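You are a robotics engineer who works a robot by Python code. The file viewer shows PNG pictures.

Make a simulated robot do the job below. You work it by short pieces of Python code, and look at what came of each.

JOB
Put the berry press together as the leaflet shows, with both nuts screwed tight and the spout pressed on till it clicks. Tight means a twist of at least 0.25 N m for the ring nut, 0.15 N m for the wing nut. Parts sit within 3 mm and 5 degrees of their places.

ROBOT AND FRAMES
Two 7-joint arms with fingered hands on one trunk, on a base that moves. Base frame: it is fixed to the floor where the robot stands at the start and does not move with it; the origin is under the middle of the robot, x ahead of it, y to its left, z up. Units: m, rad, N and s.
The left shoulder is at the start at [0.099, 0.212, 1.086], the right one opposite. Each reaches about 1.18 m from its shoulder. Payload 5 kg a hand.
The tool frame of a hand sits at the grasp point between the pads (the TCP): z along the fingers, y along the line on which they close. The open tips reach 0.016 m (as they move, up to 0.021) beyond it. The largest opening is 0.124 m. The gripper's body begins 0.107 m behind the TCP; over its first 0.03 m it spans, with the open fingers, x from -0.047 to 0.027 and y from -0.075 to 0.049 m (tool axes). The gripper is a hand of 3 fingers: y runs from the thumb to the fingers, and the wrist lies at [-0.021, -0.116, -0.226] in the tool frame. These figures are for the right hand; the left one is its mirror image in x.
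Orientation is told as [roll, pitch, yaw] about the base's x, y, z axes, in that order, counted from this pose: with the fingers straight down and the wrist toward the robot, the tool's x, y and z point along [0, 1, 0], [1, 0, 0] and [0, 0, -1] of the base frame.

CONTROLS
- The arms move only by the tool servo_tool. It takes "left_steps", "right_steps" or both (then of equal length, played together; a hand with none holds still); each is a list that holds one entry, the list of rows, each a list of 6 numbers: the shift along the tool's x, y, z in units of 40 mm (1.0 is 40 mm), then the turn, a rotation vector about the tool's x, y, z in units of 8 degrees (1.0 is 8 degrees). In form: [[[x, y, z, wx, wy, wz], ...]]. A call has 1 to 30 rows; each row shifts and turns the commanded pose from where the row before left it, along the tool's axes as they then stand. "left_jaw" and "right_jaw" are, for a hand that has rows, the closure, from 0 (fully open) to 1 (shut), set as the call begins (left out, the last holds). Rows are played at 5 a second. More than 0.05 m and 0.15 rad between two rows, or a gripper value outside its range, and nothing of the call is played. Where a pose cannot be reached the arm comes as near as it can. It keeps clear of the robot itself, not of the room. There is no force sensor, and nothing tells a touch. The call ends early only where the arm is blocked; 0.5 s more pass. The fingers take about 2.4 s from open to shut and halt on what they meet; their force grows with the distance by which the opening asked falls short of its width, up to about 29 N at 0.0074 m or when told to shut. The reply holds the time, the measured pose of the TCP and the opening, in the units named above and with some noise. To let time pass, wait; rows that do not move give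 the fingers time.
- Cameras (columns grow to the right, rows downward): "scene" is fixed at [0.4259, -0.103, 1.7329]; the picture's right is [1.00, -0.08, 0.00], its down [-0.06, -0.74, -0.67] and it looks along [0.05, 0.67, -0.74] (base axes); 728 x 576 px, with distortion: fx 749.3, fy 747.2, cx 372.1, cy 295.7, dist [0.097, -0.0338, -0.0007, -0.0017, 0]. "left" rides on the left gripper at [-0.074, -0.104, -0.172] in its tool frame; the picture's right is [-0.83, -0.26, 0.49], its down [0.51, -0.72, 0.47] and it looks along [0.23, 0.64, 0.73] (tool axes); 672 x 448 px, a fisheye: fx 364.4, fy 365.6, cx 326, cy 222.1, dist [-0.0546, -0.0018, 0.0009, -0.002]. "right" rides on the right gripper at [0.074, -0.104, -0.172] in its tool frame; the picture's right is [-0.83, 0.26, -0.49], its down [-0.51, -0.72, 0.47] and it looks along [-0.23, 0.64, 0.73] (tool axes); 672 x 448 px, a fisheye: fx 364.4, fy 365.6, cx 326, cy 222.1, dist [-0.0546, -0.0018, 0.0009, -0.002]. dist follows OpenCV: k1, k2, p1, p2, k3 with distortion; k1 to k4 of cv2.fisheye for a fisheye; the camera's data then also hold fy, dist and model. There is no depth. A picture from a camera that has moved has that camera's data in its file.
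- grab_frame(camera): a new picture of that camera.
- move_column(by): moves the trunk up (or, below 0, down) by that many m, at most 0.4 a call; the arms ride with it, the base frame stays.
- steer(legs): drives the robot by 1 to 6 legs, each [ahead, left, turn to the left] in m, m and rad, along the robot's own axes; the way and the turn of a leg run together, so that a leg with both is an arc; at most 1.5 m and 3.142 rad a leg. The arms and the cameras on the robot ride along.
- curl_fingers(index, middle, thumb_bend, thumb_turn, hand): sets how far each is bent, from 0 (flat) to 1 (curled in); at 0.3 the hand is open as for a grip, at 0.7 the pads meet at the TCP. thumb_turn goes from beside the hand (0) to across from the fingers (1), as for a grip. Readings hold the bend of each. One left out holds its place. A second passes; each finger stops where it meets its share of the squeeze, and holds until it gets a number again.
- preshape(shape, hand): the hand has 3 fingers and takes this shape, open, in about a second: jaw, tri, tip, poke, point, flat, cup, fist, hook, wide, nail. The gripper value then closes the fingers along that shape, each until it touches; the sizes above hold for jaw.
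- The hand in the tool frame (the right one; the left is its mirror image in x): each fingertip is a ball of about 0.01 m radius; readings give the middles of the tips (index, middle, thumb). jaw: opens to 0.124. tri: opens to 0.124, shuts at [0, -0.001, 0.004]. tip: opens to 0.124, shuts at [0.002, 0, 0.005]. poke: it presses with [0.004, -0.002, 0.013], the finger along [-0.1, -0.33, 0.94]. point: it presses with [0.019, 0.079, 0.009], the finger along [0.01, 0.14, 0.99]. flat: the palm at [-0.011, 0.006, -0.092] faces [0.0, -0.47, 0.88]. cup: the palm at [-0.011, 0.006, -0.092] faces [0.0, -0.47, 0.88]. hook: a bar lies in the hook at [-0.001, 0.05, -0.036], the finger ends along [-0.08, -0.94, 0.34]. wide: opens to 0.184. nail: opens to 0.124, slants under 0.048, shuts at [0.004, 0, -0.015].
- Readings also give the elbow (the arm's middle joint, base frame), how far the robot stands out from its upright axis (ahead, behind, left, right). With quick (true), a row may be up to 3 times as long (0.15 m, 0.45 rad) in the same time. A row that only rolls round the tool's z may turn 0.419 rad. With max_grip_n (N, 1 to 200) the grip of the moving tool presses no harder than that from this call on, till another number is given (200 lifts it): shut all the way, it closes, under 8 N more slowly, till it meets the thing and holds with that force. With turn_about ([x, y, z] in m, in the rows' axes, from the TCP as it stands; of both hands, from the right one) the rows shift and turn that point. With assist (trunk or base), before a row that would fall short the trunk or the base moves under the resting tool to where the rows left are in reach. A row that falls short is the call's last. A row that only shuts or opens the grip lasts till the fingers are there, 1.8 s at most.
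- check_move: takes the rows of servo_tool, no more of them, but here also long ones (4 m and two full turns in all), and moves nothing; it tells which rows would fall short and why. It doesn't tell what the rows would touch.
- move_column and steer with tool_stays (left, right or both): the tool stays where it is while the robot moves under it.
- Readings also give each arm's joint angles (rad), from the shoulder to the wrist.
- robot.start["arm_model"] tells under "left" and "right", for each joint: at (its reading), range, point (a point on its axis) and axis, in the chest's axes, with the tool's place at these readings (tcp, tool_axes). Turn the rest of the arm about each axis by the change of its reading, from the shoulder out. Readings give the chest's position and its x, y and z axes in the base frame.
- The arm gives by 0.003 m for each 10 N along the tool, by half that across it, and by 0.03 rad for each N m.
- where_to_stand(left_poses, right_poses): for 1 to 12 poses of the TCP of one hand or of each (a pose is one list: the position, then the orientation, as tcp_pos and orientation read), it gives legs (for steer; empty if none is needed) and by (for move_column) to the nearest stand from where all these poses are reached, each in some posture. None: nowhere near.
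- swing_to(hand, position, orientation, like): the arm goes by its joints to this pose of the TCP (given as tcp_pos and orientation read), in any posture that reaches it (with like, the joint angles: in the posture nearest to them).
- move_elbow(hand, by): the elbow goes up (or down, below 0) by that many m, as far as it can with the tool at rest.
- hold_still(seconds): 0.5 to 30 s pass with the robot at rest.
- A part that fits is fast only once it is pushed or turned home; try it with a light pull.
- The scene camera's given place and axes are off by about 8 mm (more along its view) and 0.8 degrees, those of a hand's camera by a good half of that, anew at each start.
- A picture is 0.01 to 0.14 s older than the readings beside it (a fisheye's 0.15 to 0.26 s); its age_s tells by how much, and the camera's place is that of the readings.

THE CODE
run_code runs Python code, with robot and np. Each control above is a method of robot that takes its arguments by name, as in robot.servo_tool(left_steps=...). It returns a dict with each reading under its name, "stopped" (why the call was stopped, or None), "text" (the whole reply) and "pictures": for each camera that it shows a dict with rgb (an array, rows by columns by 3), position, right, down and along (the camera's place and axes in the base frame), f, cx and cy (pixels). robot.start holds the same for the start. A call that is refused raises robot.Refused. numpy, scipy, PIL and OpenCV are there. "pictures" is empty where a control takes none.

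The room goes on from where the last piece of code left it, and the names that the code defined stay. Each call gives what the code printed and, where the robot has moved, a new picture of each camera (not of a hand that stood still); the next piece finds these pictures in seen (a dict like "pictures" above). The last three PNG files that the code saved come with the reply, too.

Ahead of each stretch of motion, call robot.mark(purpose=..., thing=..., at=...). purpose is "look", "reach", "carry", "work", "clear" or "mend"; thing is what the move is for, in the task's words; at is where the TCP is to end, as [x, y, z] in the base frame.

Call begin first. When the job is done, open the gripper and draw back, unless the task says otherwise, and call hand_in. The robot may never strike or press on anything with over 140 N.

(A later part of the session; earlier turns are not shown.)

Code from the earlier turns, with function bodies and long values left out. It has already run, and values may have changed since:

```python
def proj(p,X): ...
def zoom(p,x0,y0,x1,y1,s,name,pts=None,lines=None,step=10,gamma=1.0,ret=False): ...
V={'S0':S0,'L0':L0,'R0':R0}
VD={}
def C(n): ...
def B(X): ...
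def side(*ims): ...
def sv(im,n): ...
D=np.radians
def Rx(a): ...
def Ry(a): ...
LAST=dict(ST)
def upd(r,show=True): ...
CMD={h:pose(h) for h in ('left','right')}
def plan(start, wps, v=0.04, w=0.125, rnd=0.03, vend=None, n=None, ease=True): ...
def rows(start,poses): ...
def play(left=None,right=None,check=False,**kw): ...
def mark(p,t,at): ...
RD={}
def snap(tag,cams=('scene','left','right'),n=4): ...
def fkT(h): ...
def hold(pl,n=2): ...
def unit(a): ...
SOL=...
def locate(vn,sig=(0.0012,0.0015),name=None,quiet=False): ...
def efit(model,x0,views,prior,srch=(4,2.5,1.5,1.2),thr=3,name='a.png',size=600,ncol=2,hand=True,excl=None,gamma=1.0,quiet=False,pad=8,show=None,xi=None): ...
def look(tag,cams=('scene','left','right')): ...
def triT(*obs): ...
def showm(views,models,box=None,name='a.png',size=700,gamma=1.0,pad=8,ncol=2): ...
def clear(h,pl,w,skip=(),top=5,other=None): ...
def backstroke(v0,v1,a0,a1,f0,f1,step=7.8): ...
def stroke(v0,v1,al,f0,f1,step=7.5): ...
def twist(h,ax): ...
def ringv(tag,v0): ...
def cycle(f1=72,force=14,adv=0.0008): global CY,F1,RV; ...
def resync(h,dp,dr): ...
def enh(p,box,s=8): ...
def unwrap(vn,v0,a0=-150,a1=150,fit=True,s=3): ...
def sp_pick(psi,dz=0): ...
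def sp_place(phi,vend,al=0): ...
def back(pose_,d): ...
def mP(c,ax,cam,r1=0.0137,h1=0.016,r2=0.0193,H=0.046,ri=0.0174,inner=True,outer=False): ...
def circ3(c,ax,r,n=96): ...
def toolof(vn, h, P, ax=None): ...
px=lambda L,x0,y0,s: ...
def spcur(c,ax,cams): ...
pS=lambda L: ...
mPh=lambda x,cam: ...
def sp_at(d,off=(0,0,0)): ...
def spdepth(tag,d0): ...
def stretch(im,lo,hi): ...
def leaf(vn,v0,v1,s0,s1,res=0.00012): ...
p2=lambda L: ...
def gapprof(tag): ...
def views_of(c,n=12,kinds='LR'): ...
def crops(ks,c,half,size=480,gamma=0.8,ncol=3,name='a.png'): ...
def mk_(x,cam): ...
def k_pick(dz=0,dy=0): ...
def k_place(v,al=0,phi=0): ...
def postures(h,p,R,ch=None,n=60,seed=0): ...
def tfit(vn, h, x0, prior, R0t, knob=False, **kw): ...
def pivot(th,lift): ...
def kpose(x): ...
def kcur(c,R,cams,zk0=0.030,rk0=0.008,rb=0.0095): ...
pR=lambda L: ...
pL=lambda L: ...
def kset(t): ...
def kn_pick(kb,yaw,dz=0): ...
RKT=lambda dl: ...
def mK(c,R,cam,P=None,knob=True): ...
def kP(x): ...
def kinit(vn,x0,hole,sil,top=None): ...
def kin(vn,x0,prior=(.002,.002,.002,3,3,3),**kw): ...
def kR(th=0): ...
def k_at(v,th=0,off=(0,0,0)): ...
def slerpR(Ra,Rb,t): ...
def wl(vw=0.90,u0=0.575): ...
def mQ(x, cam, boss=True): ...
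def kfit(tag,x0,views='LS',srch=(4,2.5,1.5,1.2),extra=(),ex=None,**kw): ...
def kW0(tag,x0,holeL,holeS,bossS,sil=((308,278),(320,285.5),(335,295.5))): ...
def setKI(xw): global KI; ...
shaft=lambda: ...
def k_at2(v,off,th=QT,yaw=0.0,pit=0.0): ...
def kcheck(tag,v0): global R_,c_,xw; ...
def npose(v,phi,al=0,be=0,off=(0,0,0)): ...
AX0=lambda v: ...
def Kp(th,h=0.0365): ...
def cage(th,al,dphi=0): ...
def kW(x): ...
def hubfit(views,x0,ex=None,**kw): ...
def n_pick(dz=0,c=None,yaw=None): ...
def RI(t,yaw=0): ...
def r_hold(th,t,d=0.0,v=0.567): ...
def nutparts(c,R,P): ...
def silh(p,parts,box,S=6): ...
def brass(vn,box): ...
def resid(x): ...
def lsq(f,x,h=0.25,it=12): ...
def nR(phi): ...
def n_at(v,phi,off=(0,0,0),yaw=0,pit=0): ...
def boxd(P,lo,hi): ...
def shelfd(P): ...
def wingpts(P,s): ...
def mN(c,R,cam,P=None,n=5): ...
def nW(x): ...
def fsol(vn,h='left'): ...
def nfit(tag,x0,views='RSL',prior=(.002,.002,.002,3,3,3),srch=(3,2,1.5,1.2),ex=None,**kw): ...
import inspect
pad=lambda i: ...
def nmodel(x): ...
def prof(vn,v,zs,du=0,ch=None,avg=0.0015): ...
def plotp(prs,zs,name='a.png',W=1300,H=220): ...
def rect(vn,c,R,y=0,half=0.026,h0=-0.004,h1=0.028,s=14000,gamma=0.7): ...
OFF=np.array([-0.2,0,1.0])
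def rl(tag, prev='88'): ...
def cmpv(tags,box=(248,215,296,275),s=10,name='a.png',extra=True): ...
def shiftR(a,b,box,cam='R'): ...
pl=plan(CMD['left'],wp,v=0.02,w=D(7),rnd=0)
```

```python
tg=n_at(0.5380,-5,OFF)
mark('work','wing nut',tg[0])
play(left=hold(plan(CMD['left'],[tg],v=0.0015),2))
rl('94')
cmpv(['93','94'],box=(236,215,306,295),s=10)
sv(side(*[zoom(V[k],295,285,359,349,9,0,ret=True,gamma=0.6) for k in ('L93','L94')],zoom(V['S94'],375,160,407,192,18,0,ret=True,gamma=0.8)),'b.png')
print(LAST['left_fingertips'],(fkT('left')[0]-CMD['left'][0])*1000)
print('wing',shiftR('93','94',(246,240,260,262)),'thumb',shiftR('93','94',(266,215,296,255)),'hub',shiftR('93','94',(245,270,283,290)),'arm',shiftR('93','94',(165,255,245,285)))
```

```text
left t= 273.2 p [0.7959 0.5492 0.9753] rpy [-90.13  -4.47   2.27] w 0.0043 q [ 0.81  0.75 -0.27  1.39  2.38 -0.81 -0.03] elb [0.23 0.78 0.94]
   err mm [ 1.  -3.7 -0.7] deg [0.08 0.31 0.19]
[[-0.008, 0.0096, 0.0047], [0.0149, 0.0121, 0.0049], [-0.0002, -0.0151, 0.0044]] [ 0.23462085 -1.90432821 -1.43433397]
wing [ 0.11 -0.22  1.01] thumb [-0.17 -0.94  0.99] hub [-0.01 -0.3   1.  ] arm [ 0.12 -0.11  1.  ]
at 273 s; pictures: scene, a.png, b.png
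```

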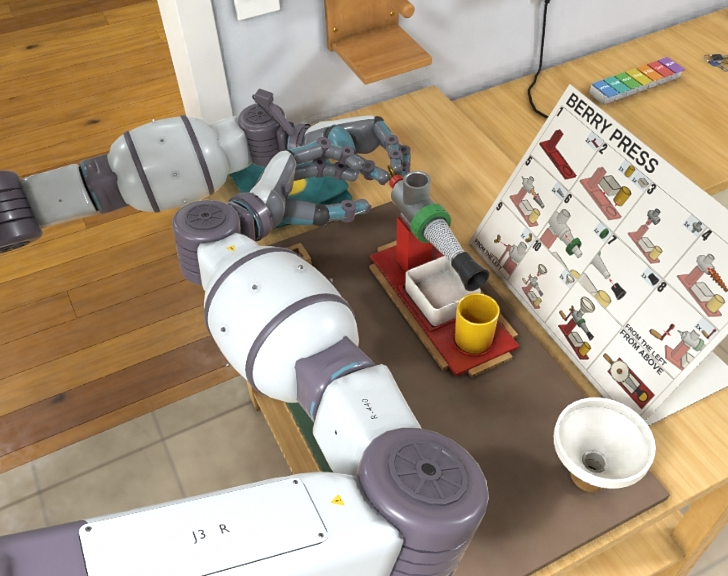

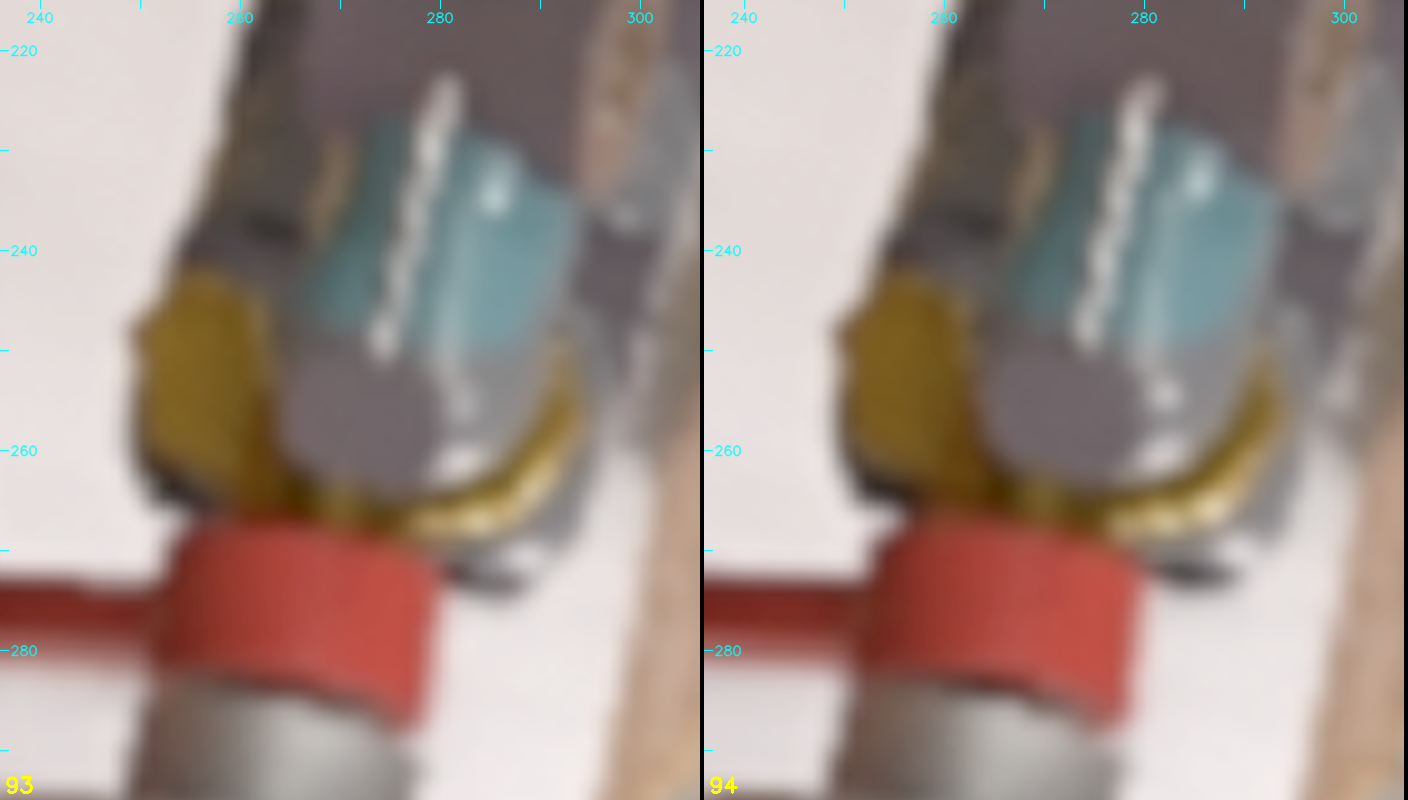

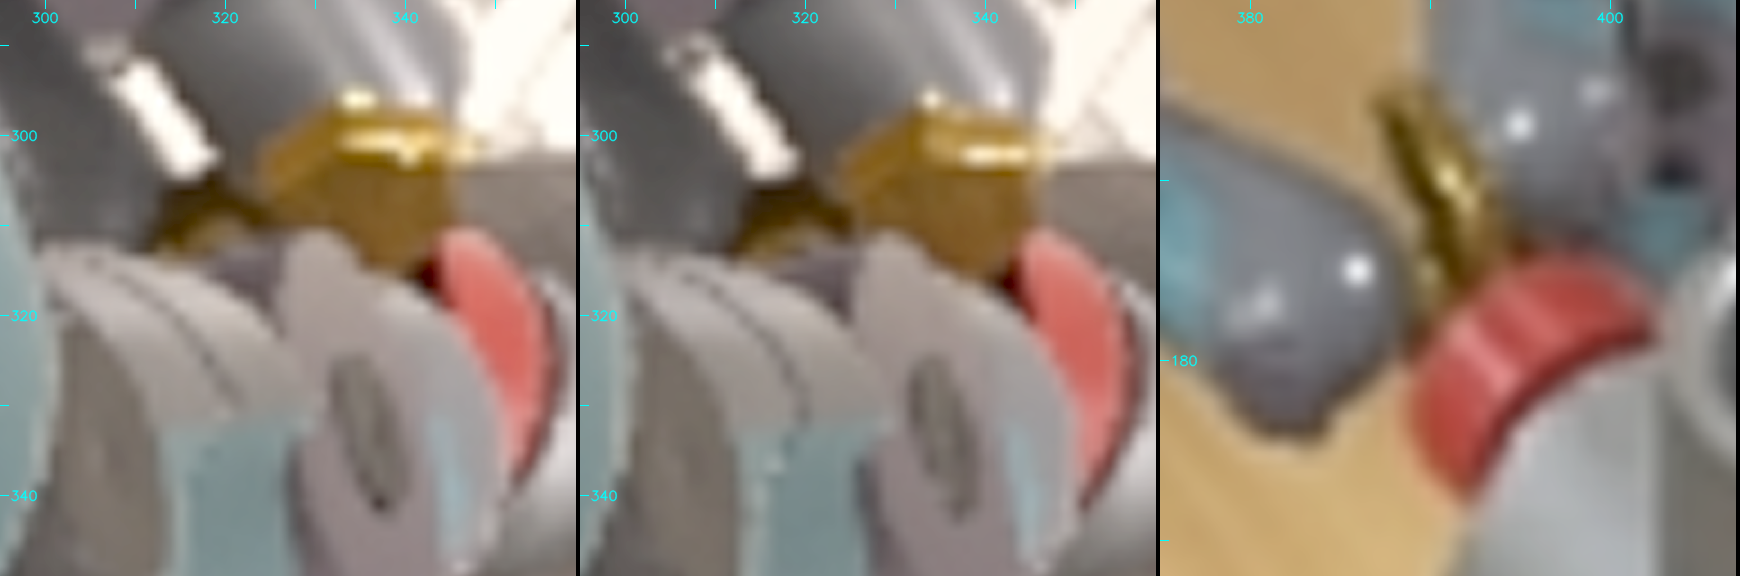

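```python
wp=[n_at(0.5362,f,OFF) for f in np.linspace(-5,22,7)[1:]]
pl=plan(CMD['left'],wp,v=0.02,w=D(7),rnd=0)
mark('work','wing nut',pl[-1][0])
play(left=pl)
tg=n_at(0.565,18,(0,0,1))
mark('clear','wing nut',tg[0])
pl=[CMD['left']]*2+plan(CMD['left'],[tg],v=0.012)
play(left=pl,left_jaw=0.74)
r=upd(robot.preshape(shape='poke',hand='left')); print(r['text'])
look('95',('scene','left')); rl('95r'); V['R95']=V['R95r']; VD['R95']=VD['R95r']; RD['R95']=RD['R95r']
sv(side(zoom(V['R95'],140,100,380,320,4,0,ret=True,gamma=0.8),zoom(V['S95'],330,110,440,220,8,0,ret=True,gamma=0.8)),'a.png')
```

```text
left t= 274.7 p [0.7969 0.552  0.9754] rpy [-89.09  22.17   2.21] w 0.0044 q [ 0.96  0.96 -0.56  1.47  2.27 -0.73  0.56] elb [0.24 0.84 1.03]
   err mm [ 0.3  1.  -0.4] deg [-0.14 -0.03 -0.02]
left t= 277.6 p [0.7959 0.5786 0.9758] rpy [-89.32  18.28   2.38] w 0.0304 q [ 0.92  0.95 -0.48  1.42  2.31 -0.78  0.44] elb [0.23 0.84 1.02]
   err mm [-0.9 -1.2 -0.1] deg [-0.17  0.07  0.22]
clock: 279.2
left_tcp_pos: [0.5067, 0.844, 0.9758]
left_orientation: [-1.558, 0.316, 0.445]
left_gripper_width: 0.0002
left_shape: poke
left_bend: [0.68, 0.91, 1.0, 0.93]
left_fingertips: [[-0.0041, 0.0071, 0.0058], [0.0125, -0.0039, -0.0541], [-0.0141, -0.0011, -0.0434]]
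left_joint angles: [0.916, 0.948, -0.483, 1.419, 2.314, -0.777, 0.445]
left_elbow: [-0.1161, 0.8588, 1.0184]
right_tcp_pos: [0.4578, 0.7434, 1.0104]
right_orientation: [-1.296, -0.171, 1.719]
right_gripper_width: 0.0446
right_shape: jaw
right_bend: [0.55, 0.55, 0.56, 1.0]
right_fingertips: [[0.0077, 0.0333, 0.0048], [-0.0167, 0.0329, 0.0057], [0.0003, -0.0341, 0.0033]]
right_joint angles: [1.669, 0.155, -1.665, 1.871, -0.264, -1.3, 0.311]
right_elbow: [0.4731, 0.1949, 1.0972]
trunk travel left (down, up): [-0.455, 0.108]
robot x, y, heading: [-0.1006, 0.2287, 0.394]
stands out: [0.849, 0.26, 0.683, 0.32]
chest position: [-0.0535, 0.2452, 1.27]
chest axes: [[0.835, 0.3494, -0.4252], [-0.386, 0.9225, 0.0], [0.3922, 0.1641, 0.9051]]
L95 pts 21 edges 227 shift(table) mm [ 0.4 -3.7  0.9] rot mrad [ 3.5 -4.2 -0.4] med 0.48
at 279 s; pictures: scene, left, a.png
```

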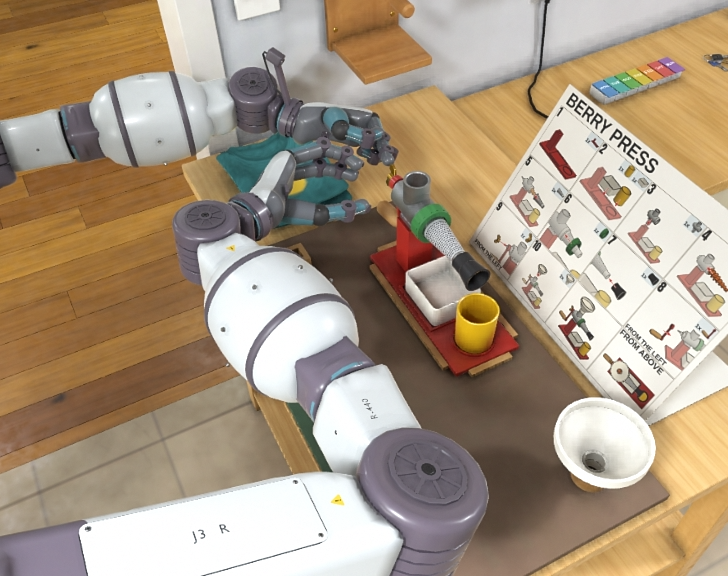

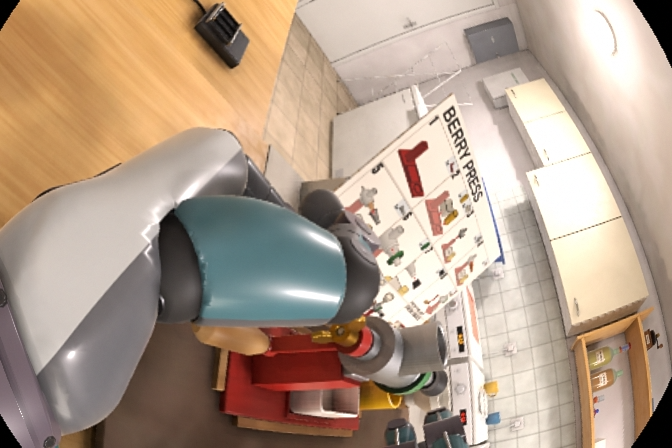

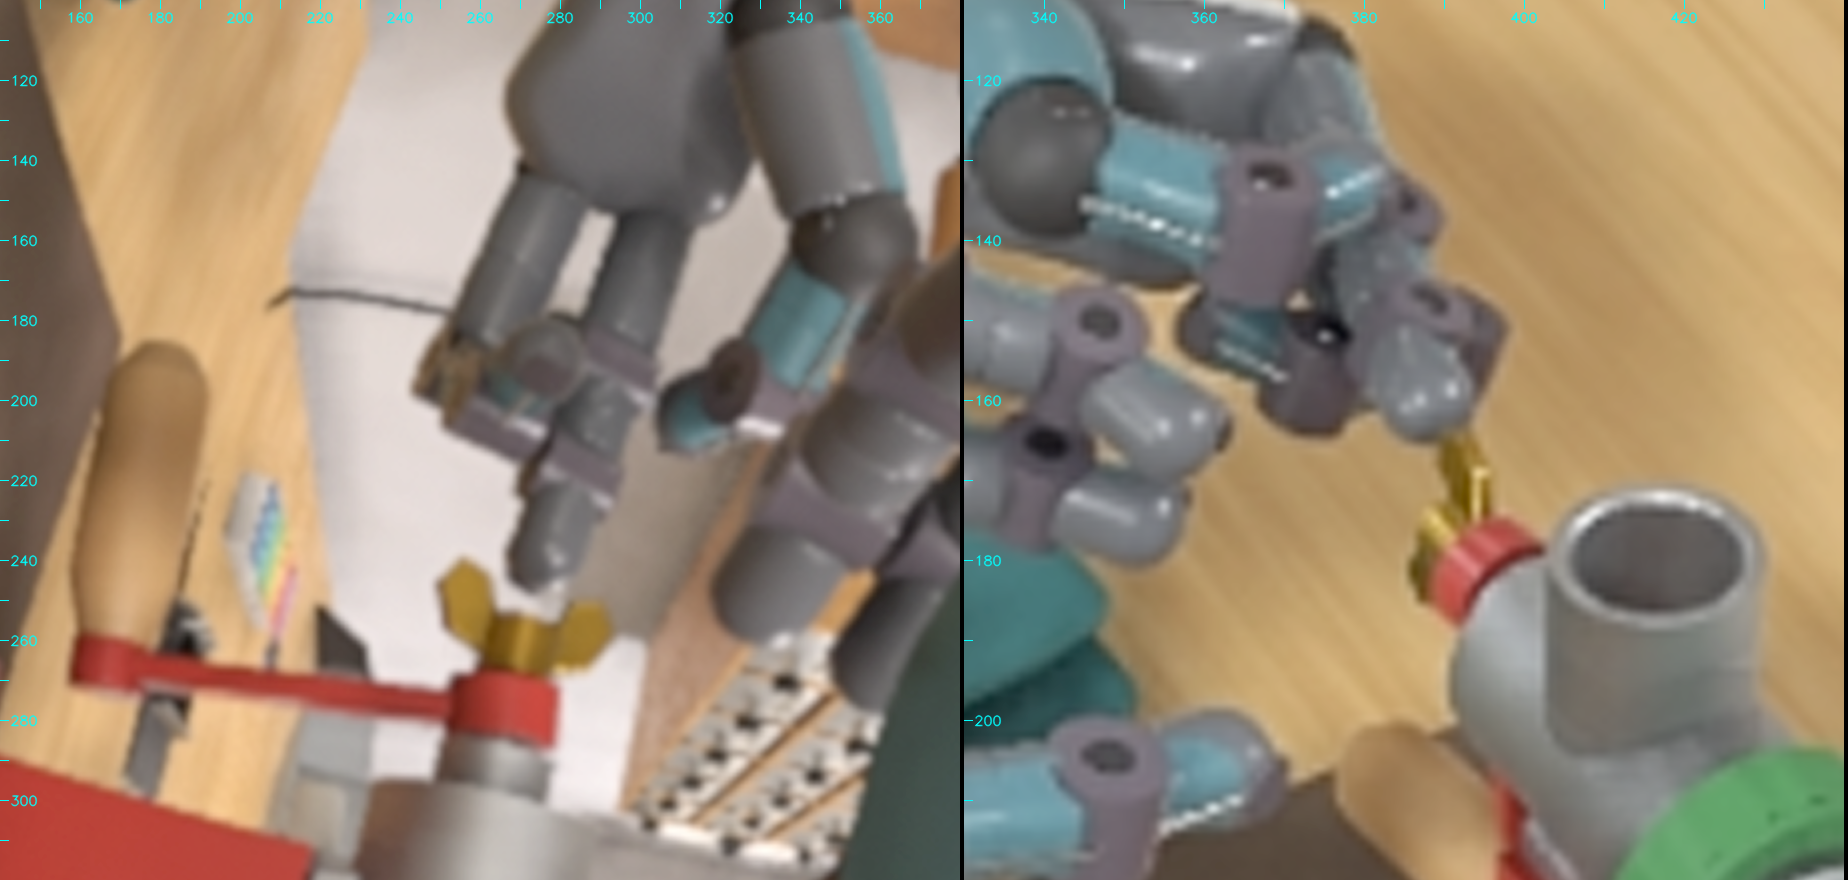

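```python
def nfit2(tag,x0,views='RS',prior=(.0007,.002,.001,1,8,1),srch=(3,2,1.5,1.2),ex=None,occ=(),**kw):
    return efit(lambda x,cam:(lambda cs:(cs[0],cs[1]+list(occ)+[SOL['hub'],SOL['hous']]))(mN(*nW(x),cam)),x0,[k+tag for k in views],prior,srch=srch,hand=False,excl=ex,size=600,ncol=3,gamma=0.7,**kw)
xn=nfit2('95',np.r_[AX0(0.5335)+[0,0,-0.001],0,20,0],'RSL',ex={'L95':[(0,0,400,326)]})
print((xn[:3]-AX0(xn[1]))*1000)
tip=CMD['left'][0]+CMD['left'][1]@np.array(LAST['left_fingertips'][0]); print(tip)
showm(['R95','S95'],[lambda cam:([tip+0.01*(np.cos(a)[:,None]*unit(np.cross(cam-tip,[0,1,0]))+np.sin(a)[:,None]*unit(np.cross(cam-tip,np.cross(cam-tip,[0,1,0])))) for a in [np.linspace(0,6.28,40)]],[])],name='b.png',size=500,gamma=0.7)
c_,R_=nW(xn); sv(rect('R95',c_,R_,0.0,s=22000),'c.png')
```

```text
efit [ 0.7952  0.5336  0.9707 -0.4745 13.682   0.5029] 
  sd [0.0002 0.0001 0.0002 0.5955 0.9219 0.7478] n {'R95': 109, 'S95': 68, 'L95': 95} med 0.22
[-0.27319258  0.00252288 -0.75793432]
[0.80503704 0.57424838 0.97747167]
at 279 s; pictures: a.png, b.png, c.png
```

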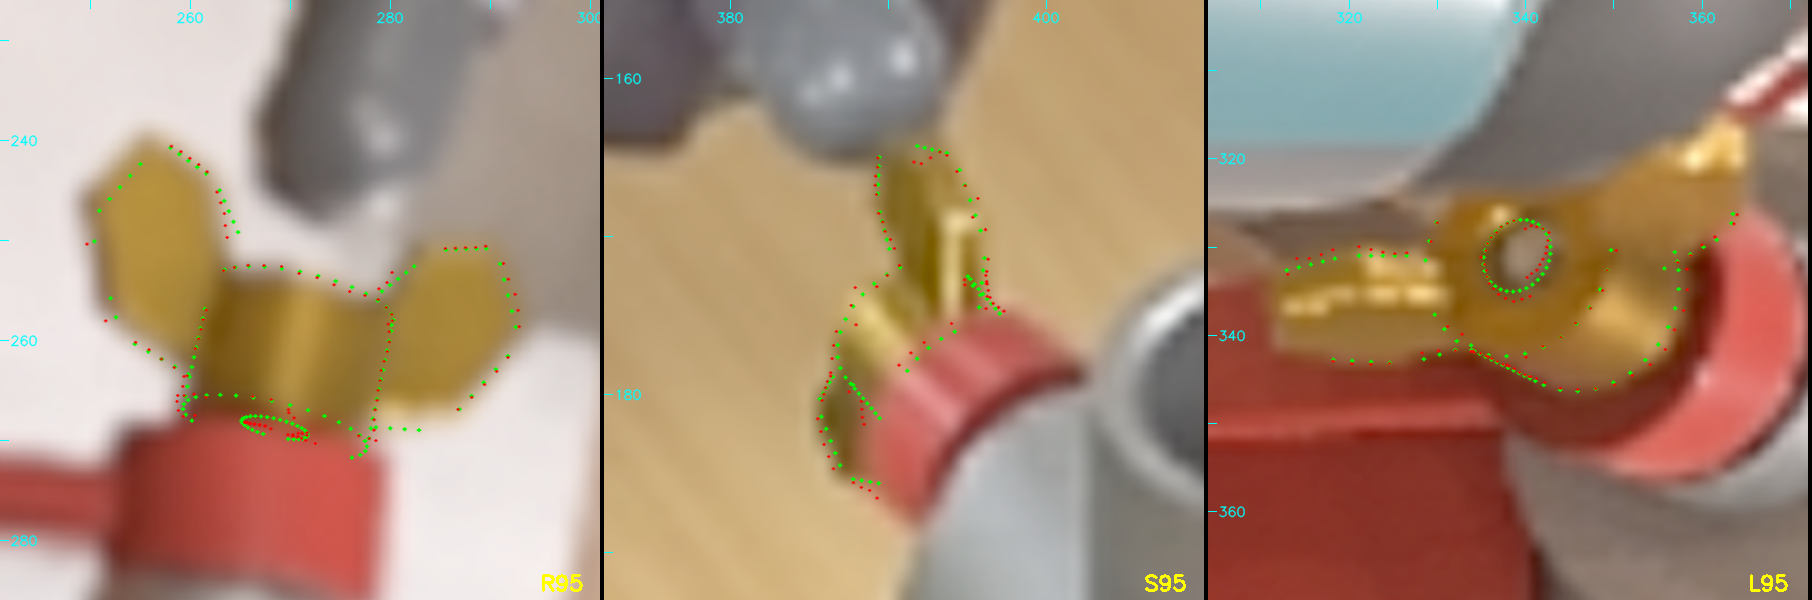

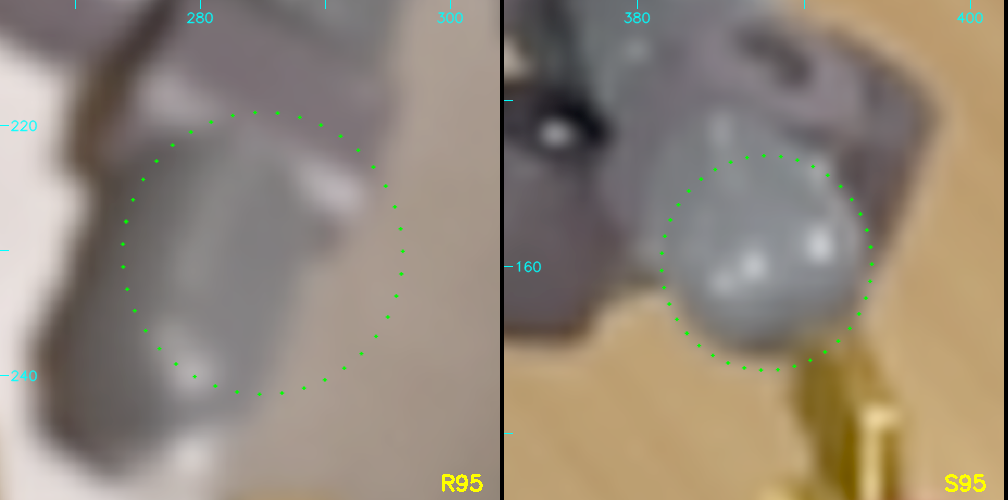

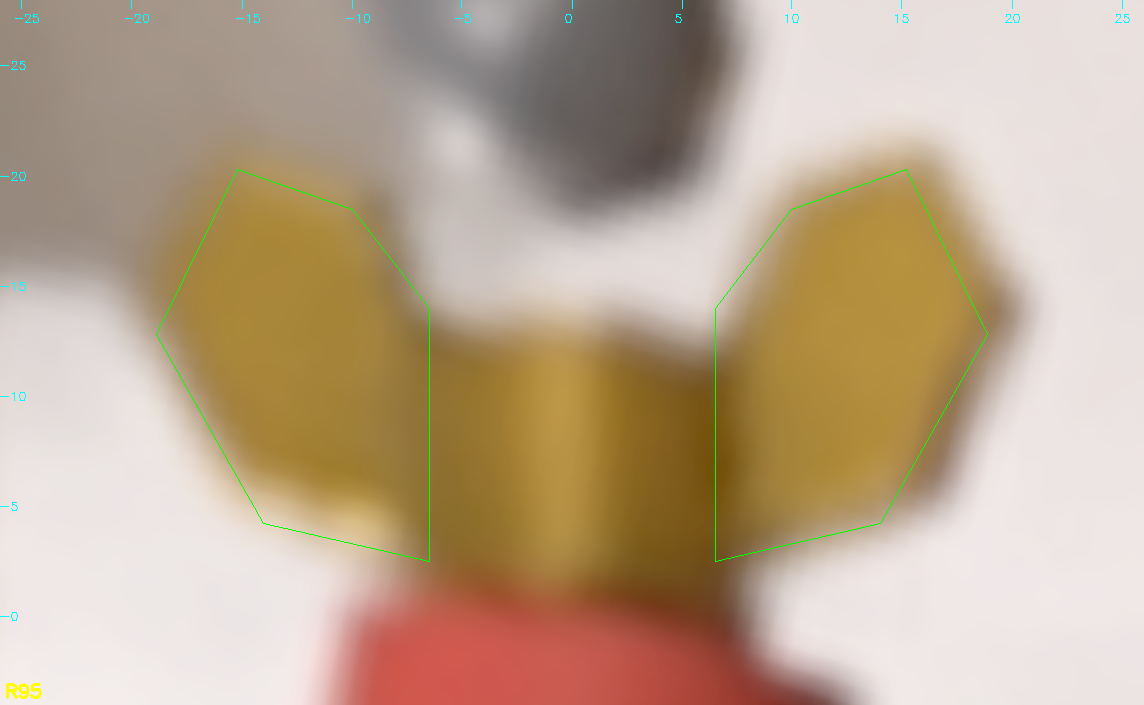

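```python
def rl(tag,prev='88',loc=False):
    snap(tag)
    for k in ('position','right','down','along'): V['R'+tag][k]=V['R'+prev][k]
    VD['R'+tag]=VD['R'+prev].copy()
    if loc: locate('L'+tag)
r=upd(robot.hold_still(seconds=0.5)); print(LAST['left_fingertips'],LAST['left_bend'])
rl('96',loc=True)
tip=CMD['left'][0]+CMD['left'][1]@np.array(LAST['left_fingertips'][0]); print(tip)
ball=lambda tip,r=0.01: (lambda cam:([tip+r*(np.cos(a)[:,None]*unit(np.cross(cam-tip,[0,1,0]))+np.sin(a)[:,None]*unit(np.cross(cam-tip,np.cross(cam-tip,[0,1,0])))) for a in [np.linspace(0,6.28,40)]],[]))
showm(['R96','S96'],[ball(tip),lambda cam:mN(*nW(xn),cam)],name='b.png',size=700,gamma=0.7,pad=15)
```

```text
[[-0.0042, 0.0018, 0.0039], [0.0131, -0.0038, -0.0574], [-0.0091, -0.0048, -0.05]] [0.71, 0.93, 1.0, 1.0]
L96 pts 25 edges 218 shift(table) mm [ 0.  -2.6  1. ] rot mrad [ 3.6 -4.5 -1.4] med 0.38
[0.79997262 0.5759523  0.97924884]
at 280 s; pictures: scene, b.png
```

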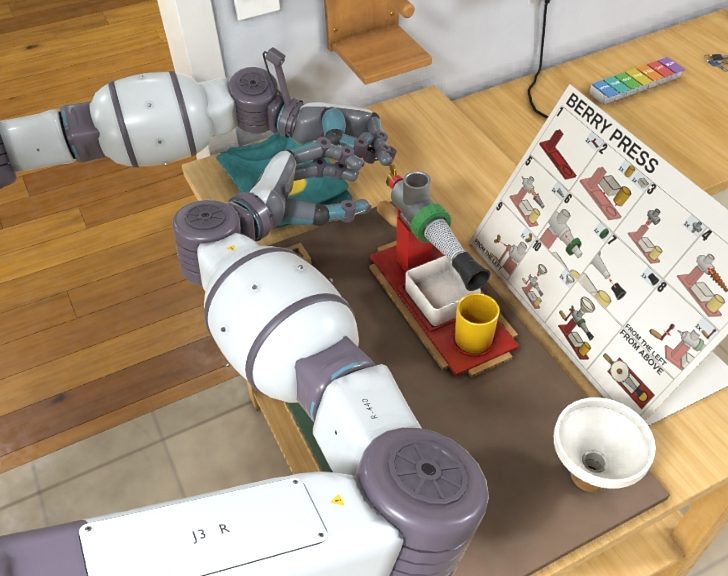

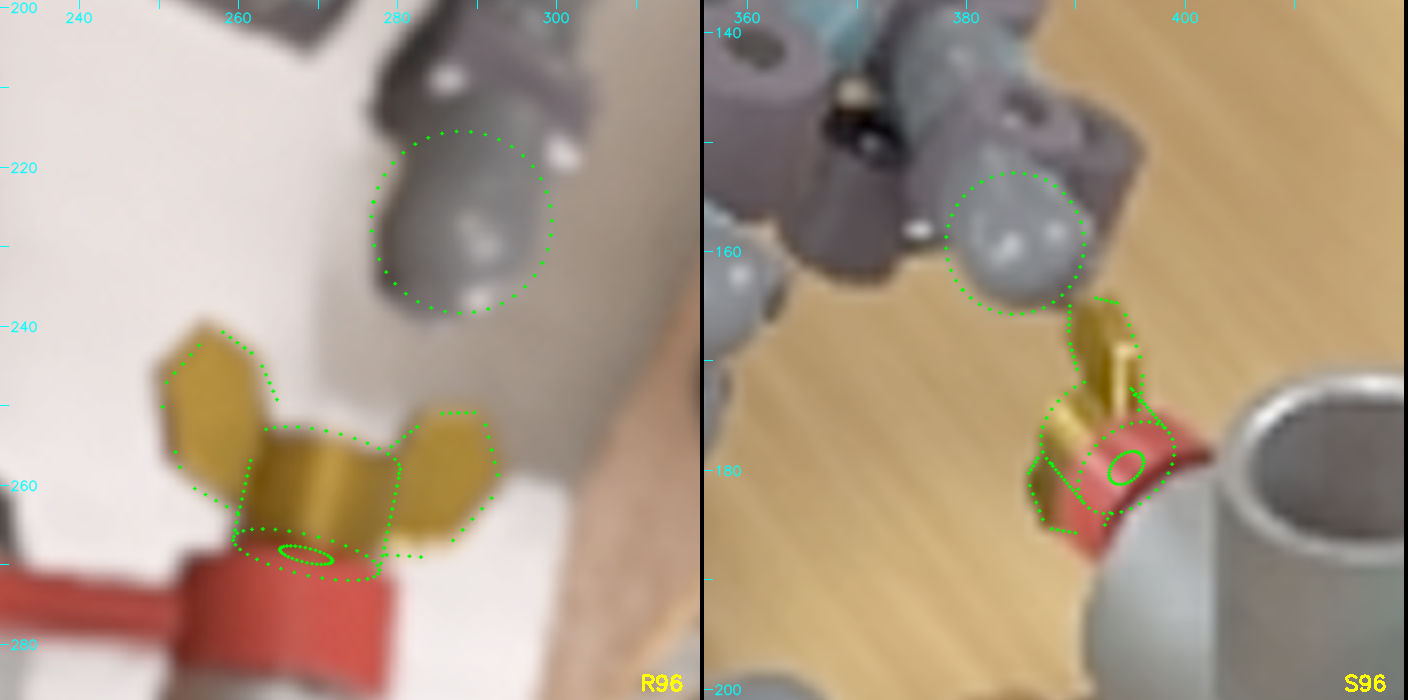

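```python
TIP=np.array([-0.0042,0.0018,0.0039]); RO=CMD['left'][1].copy(); OC=np.array([-0.0007,0,0.0])
def orb(psi,vb,rho=0.0197,hb=0.014): return (AX0(vb+hb)+OC+rho*np.array([-np.sin(D(psi)),0,-np.cos(D(psi))])-RO@TIP,RO)
def orbit(p0,p1,v0,v1,step=18,ease=(True,True)):
    n=int(np.ceil(abs(p1-p0)/step+0.5*ease[0]+0.8*ease[1])); wt=np.ones(n)
    if ease[0]: wt[0]=0.5
    if ease[1]: wt[-1]=0.4; wt[-2]*=0.8
    return [orb(p0+(p1-p0)*t,v0+(v1-v0)*t) for t in np.cumsum(wt)/wt.sum()]
VB=0.5336
ent=plan(CMD['left'],[orb(115,VB+0.019,0.017),orb(108,VB+0.004,0.022),orb(90,VB,0.0205)],v=0.009,rnd=0.006)
pl=ent+orbit(90,-129,VB,VB-0.0007,ease=(False,True))
print(len(pl)); play(left=pl,check=True); clear('left',pl,0.004,skip=('stud',))
mark('reach','wing nut',ent[-1][0])
```

```text
20
every row is in reach
left fingertips at the last pose, as now bent (base frame): [[0.533, 0.82, 0.983], [0.497, 0.87, 0.97], [0.507, 0.867, 0.991]]
clear(20 rows): ['hub 5mm thumb@18', 'carm 7mm thumb@14', 'crank 15mm middle@10', 'hous 22mm thumb@19', 'arm 25mm thumb@5'] joint margin 0.54 j 5
at 280 s; pictures: scene
```

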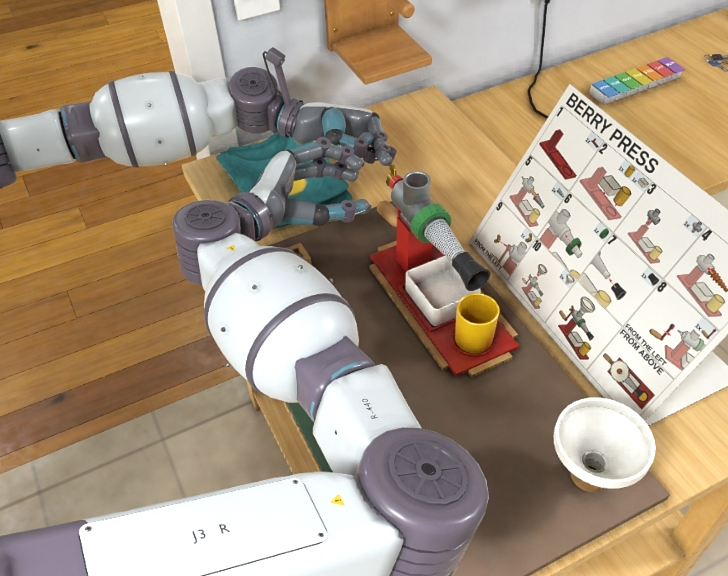

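```python
sv(side(zoom(V['R96'],220,130,360,280,6,0,ret=True,gamma=0.7),zoom(V['S96'],325,100,425,200,9,0,ret=True,gamma=0.7)),'a.png')
import dis
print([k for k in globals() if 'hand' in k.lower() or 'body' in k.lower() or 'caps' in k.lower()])
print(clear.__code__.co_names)
```

```text
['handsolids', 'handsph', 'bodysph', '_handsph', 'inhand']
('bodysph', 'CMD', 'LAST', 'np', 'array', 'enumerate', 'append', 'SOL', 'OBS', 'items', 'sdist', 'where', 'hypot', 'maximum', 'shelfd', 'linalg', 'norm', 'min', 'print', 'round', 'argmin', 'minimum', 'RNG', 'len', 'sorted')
at 280 s; pictures: a.png
```

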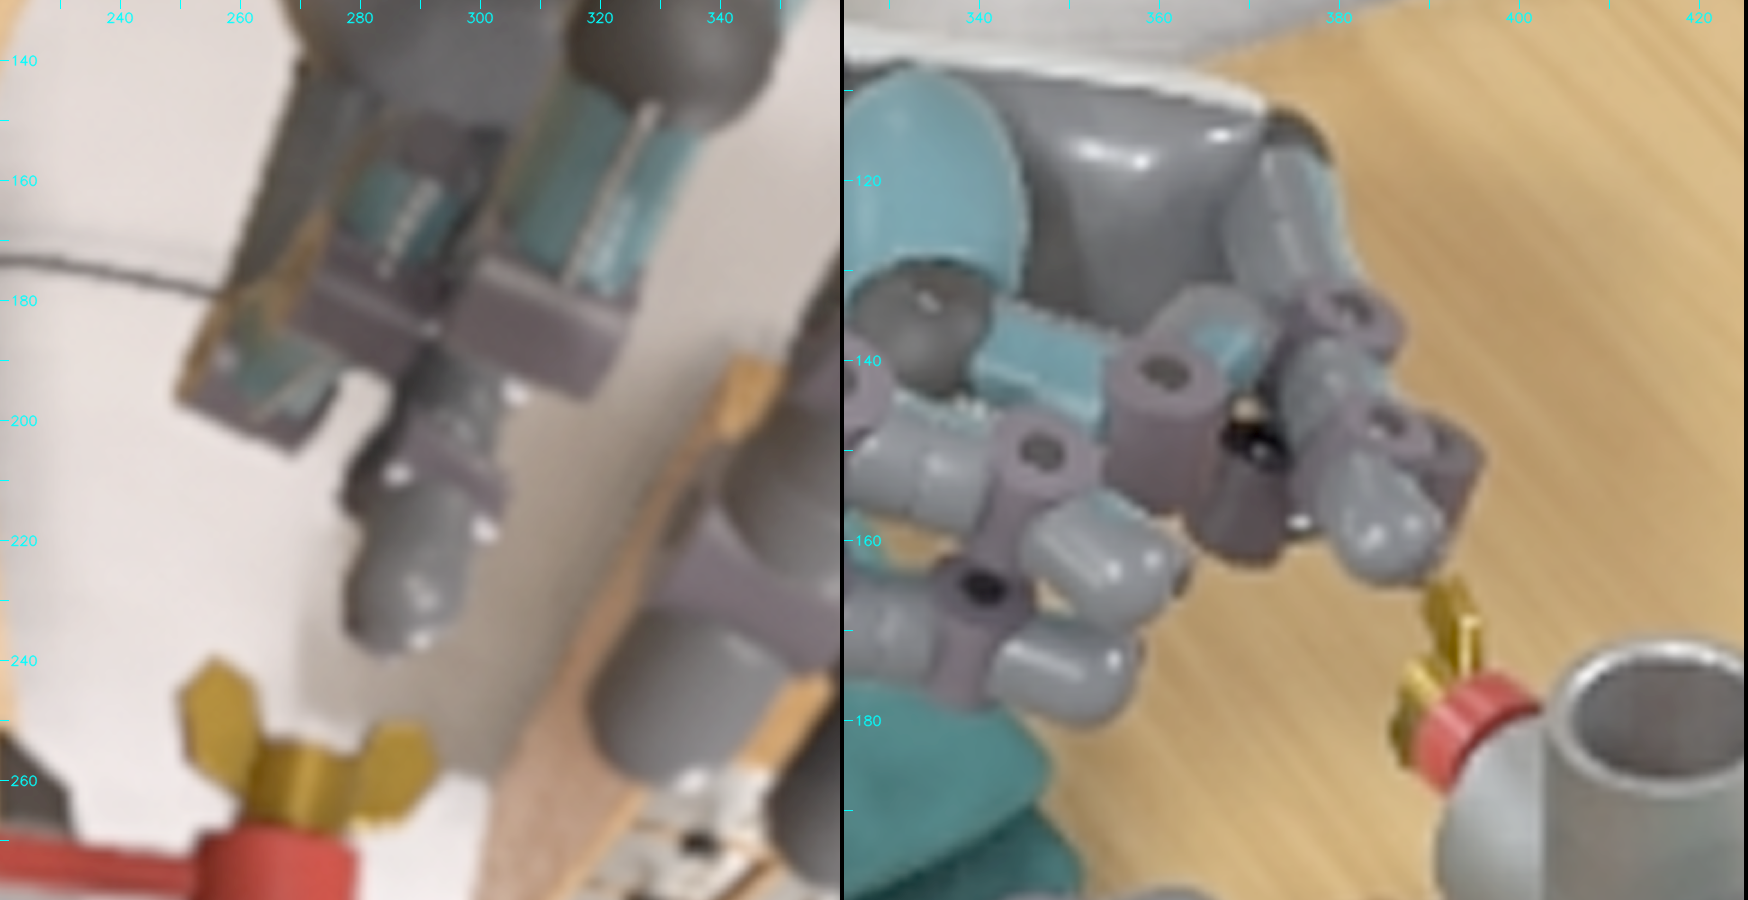

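```python
p_,R_=CMD['left']
K1=R_.T@(triT(('R96',(262,194)),('S96',(388.5,153)))-p_); K2=R_.T@(triT(('R96',(281,183)),('S96',(370.5,155)))-p_); K3=R_.T@(triT(('R96',(310,184)),('S96',(361,147)))-p_)
print(K1,K2,K3)
def segd(P,a,b): t=np.clip((P-a)@(b-a)/((b-a)@(b-a)),0,1); return np.linalg.norm(P-a-t*(b-a))
RO0=R_.copy()
for nm,dR in (('0',np.eye(3)),('up8',Rx(8)),('up14',Rx(14)),('roll-10',Ry(-10)),('roll-10,up10',Rx(10)@Ry(-10))):
    RO=dR@RO0; o=[]
    for th in (90,110,120,135,150,180):
        d=np.array([-np.cos(D(th)),0,-np.sin(D(th))])*0.085; a,b=AX0(0.54)+d,AX0(0.597)+d
        o.append(min(segd(orb(ps,0.530)[0]+RO@(K1+[0,0,dz]),a,b)-0.0127-0.013 for ps in range(0,360,15) for dz in (0,-0.02)))
    print(nm,(np.array(o)*1000).round(0),'knuckles over wing top',[round((orb(0,0.530)[0]+RO@K)[1]-0.011-0.5505,3) for K in (K1,K2,K3)])
RO=RO0
```

```text
[0.8318 0.6187 0.9484] [array([ 1.4, -1.1]), array([0.7, 0.8])]
[0.7944 0.6136 0.9638] [array([-0.2,  0.1]), array([-0.1, -0.1])]
[0.7761 0.6097 0.9888] [array([ 0.2, -0.2]), array([0.1, 0.1])]
[ 0.01527145  0.0431844  -0.03726229] [ 0.01230768  0.00266571 -0.03365682] [-0.00575073 -0.02260646 -0.03079007]
0 [17.  4. -1. -4. -1. 17.] knuckles over wing top [np.float64(0.025), np.float64(0.02), np.float64(0.016)]
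up8 [22. 10.  5.  1.  1. 14.] knuckles over wing top [np.float64(0.029), np.float64(0.022), np.float64(0.015)]
up14 [27. 15. 10.  5.  3. 12.] knuckles over wing top [np.float64(0.031), np.float64(0.023), np.float64(0.013)]
roll-10 [24. 10.  4. -2. -3. 10.] knuckles over wing top [np.float64(0.025), np.float64(0.02), np.float64(0.016)]
roll-10,up10 [31. 18. 12.  4.  0.  7.] knuckles over wing top [np.float64(0.029), np.float64(0.022), np.float64(0.015)]
at 280 s; pictures: none, as the robot has not moved
```

```python
RO=Rx(15)@Ry(-6)@RO0
e1=orb(115,VB+0.019,0.017)
ent=plan(CMD['left'],[e1,orb(108,VB+0.004,0.022),orb(90,VB,0.0205)],v=0.009,w=0.1,rnd=0.006)
ob=orbit(90,-129,VB,VB-0.0007,ease=(False,True))
r=play(left=ent+ob,check=True); clear('left',ent+ob,0.004,skip=('stud','hub','carm'))
if 'every row is in reach' in r['text']:
    mark('work','wing nut',ob[-1][0])
    play(left=hold(ent+ob,1))
    rl('97'); print(LAST['left_fingertips'])
    sv(side(zoom(V['R97'],140,130,360,320,4,0,ret=True,gamma=0.8),zoom(V['S97'],340,125,435,220,8,0,ret=True,gamma=0.8)),'b.png')
    cmpv(['96','97'],box=(236,225,306,295),s=10)
```

```text
every row is in reach
left fingertips at the last pose, as now bent (base frame): [[0.533, 0.819, 0.983], [0.498, 0.872, 0.985], [0.507, 0.863, 1.004]]
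clear(20 rows): ['hous 23mm index@8', 'arm 23mm thumb@6', 'crank 24mm middle@11', 'neck 48mm thumb@19', 'col 49mm thumb@12'] joint margin 0.58 j 5
left t= 284.1 p [0.809  0.5511 0.9803] rpy [-74.03  11.46   5.53] w 0.0002 q [ 1.03  1.   -0.62  1.51  2.08 -0.69  0.49] elb [0.25 0.85 1.05]
   err mm [ 1.6 -0.5 -1. ] deg [0.05 0.24 0.24]
[[-0.0042, 0.0018, 0.0039], [0.0131, -0.0038, -0.0574], [-0.0082, -0.0037, -0.0502]]
at 284 s; pictures: scene, left, b.png, a.png
```

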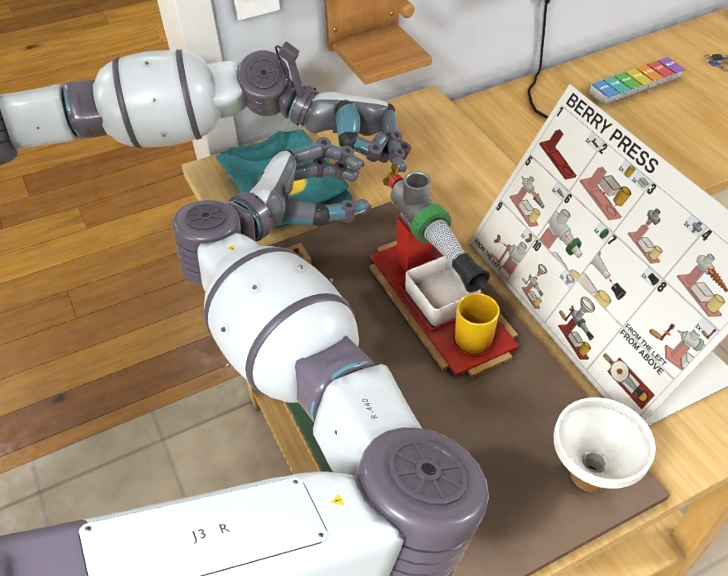

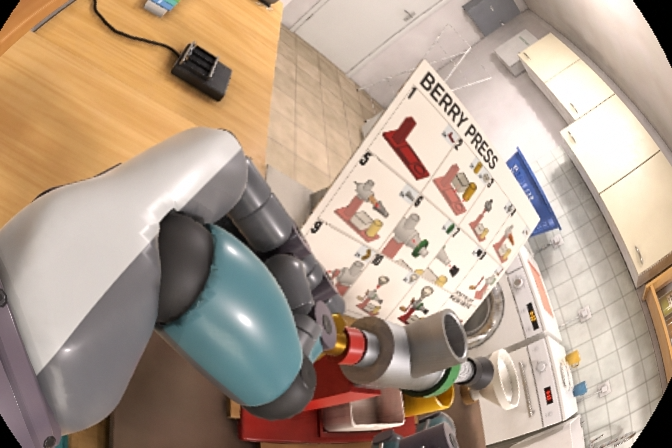

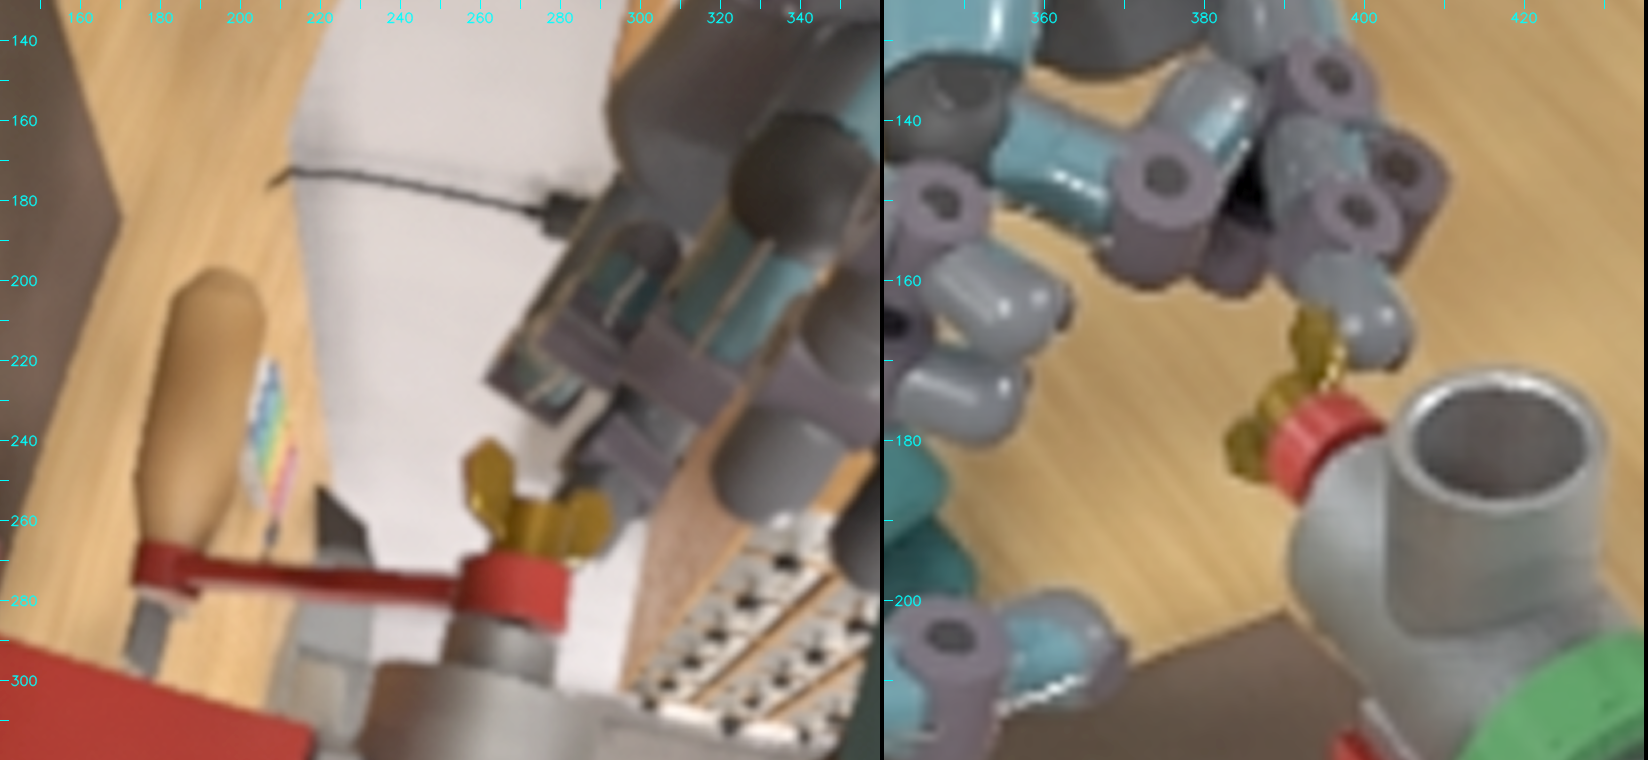

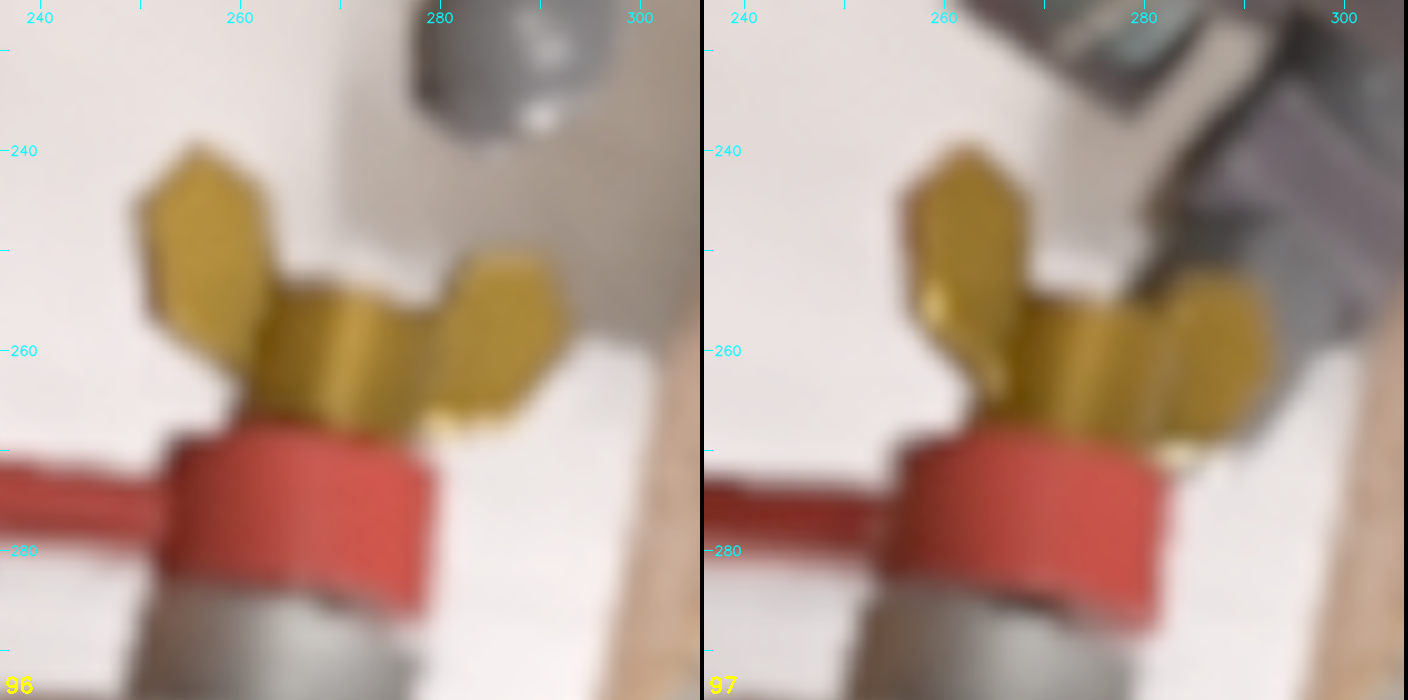

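```python
for nm,b in (('hous',(228,292,300,330)),('col',(140,285,225,330)),('xylo',(195,215,235,262)),('shaft',(246,286,283,296)),('hub',(250,270,285,288)),('ring',(200,340,330,420))): print(nm,shiftR('96','97',b))
for nm,b in (('hous',(400,168,432,205)),('ring',(408,200,455,245)),('hub',(386,174,403,188)),('spout',(450,250,492,292)),('col',(395,225,430,265))): print('S',nm,shiftR('96','97',b,'S'))
locate('L97')
xn2=nfit2('97',np.r_[AX0(0.5325)+[0,0,0.002],0,38,0],'RS',prior=(.002,.002,.002,2,10,2)); print((xn2[:3]-AX0(xn2[1]))*1000)
tip=CMD['left'][0]+CMD['left'][1]@TIP
showm(['R97','S97','L97'],[ball(tip),lambda cam:mN(*nW(xn2),cam)],name='b.png',size=600,gamma=0.7,pad=15,ncol=3)
print((fkT('left')[0]-CMD['left'][0])*1000)
```

```text
hous [1.11 0.68 1.08]
col [0.09 0.07 1.06]
xylo [0.17 0.17 1.04]
shaft [1.44 1.17 1.1 ]
hub [2.52 1.3  1.06]
ring [-0.04  0.11  1.06]
S hous [0.18 0.46 1.  ]
S ring [0.11 0.83 1.  ]
S hub [-0.16 -0.32  1.06]
S spout [0.09 1.36 1.01]
S col [-0.03  0.26  1.01]
L97 pts 29 edges 251 shift(table) mm [ 0.6 -1.1 -2.4] rot mrad [ 0.5 -1.6  1. ] med 0.57
efit [ 0.7952  0.5337  0.9729  0.7001 30.7986  1.7771] 
  sd [0.0004 0.0002 0.0002 0.8988 1.6776 1.3394] n {'R97': 98, 'S97': 76} med 0.28
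[-0.31028095  0.00252764  1.39240796]
[ 0.91869277 -0.25711435 -1.03714406]
at 284 s; pictures: a.png, b.png
```

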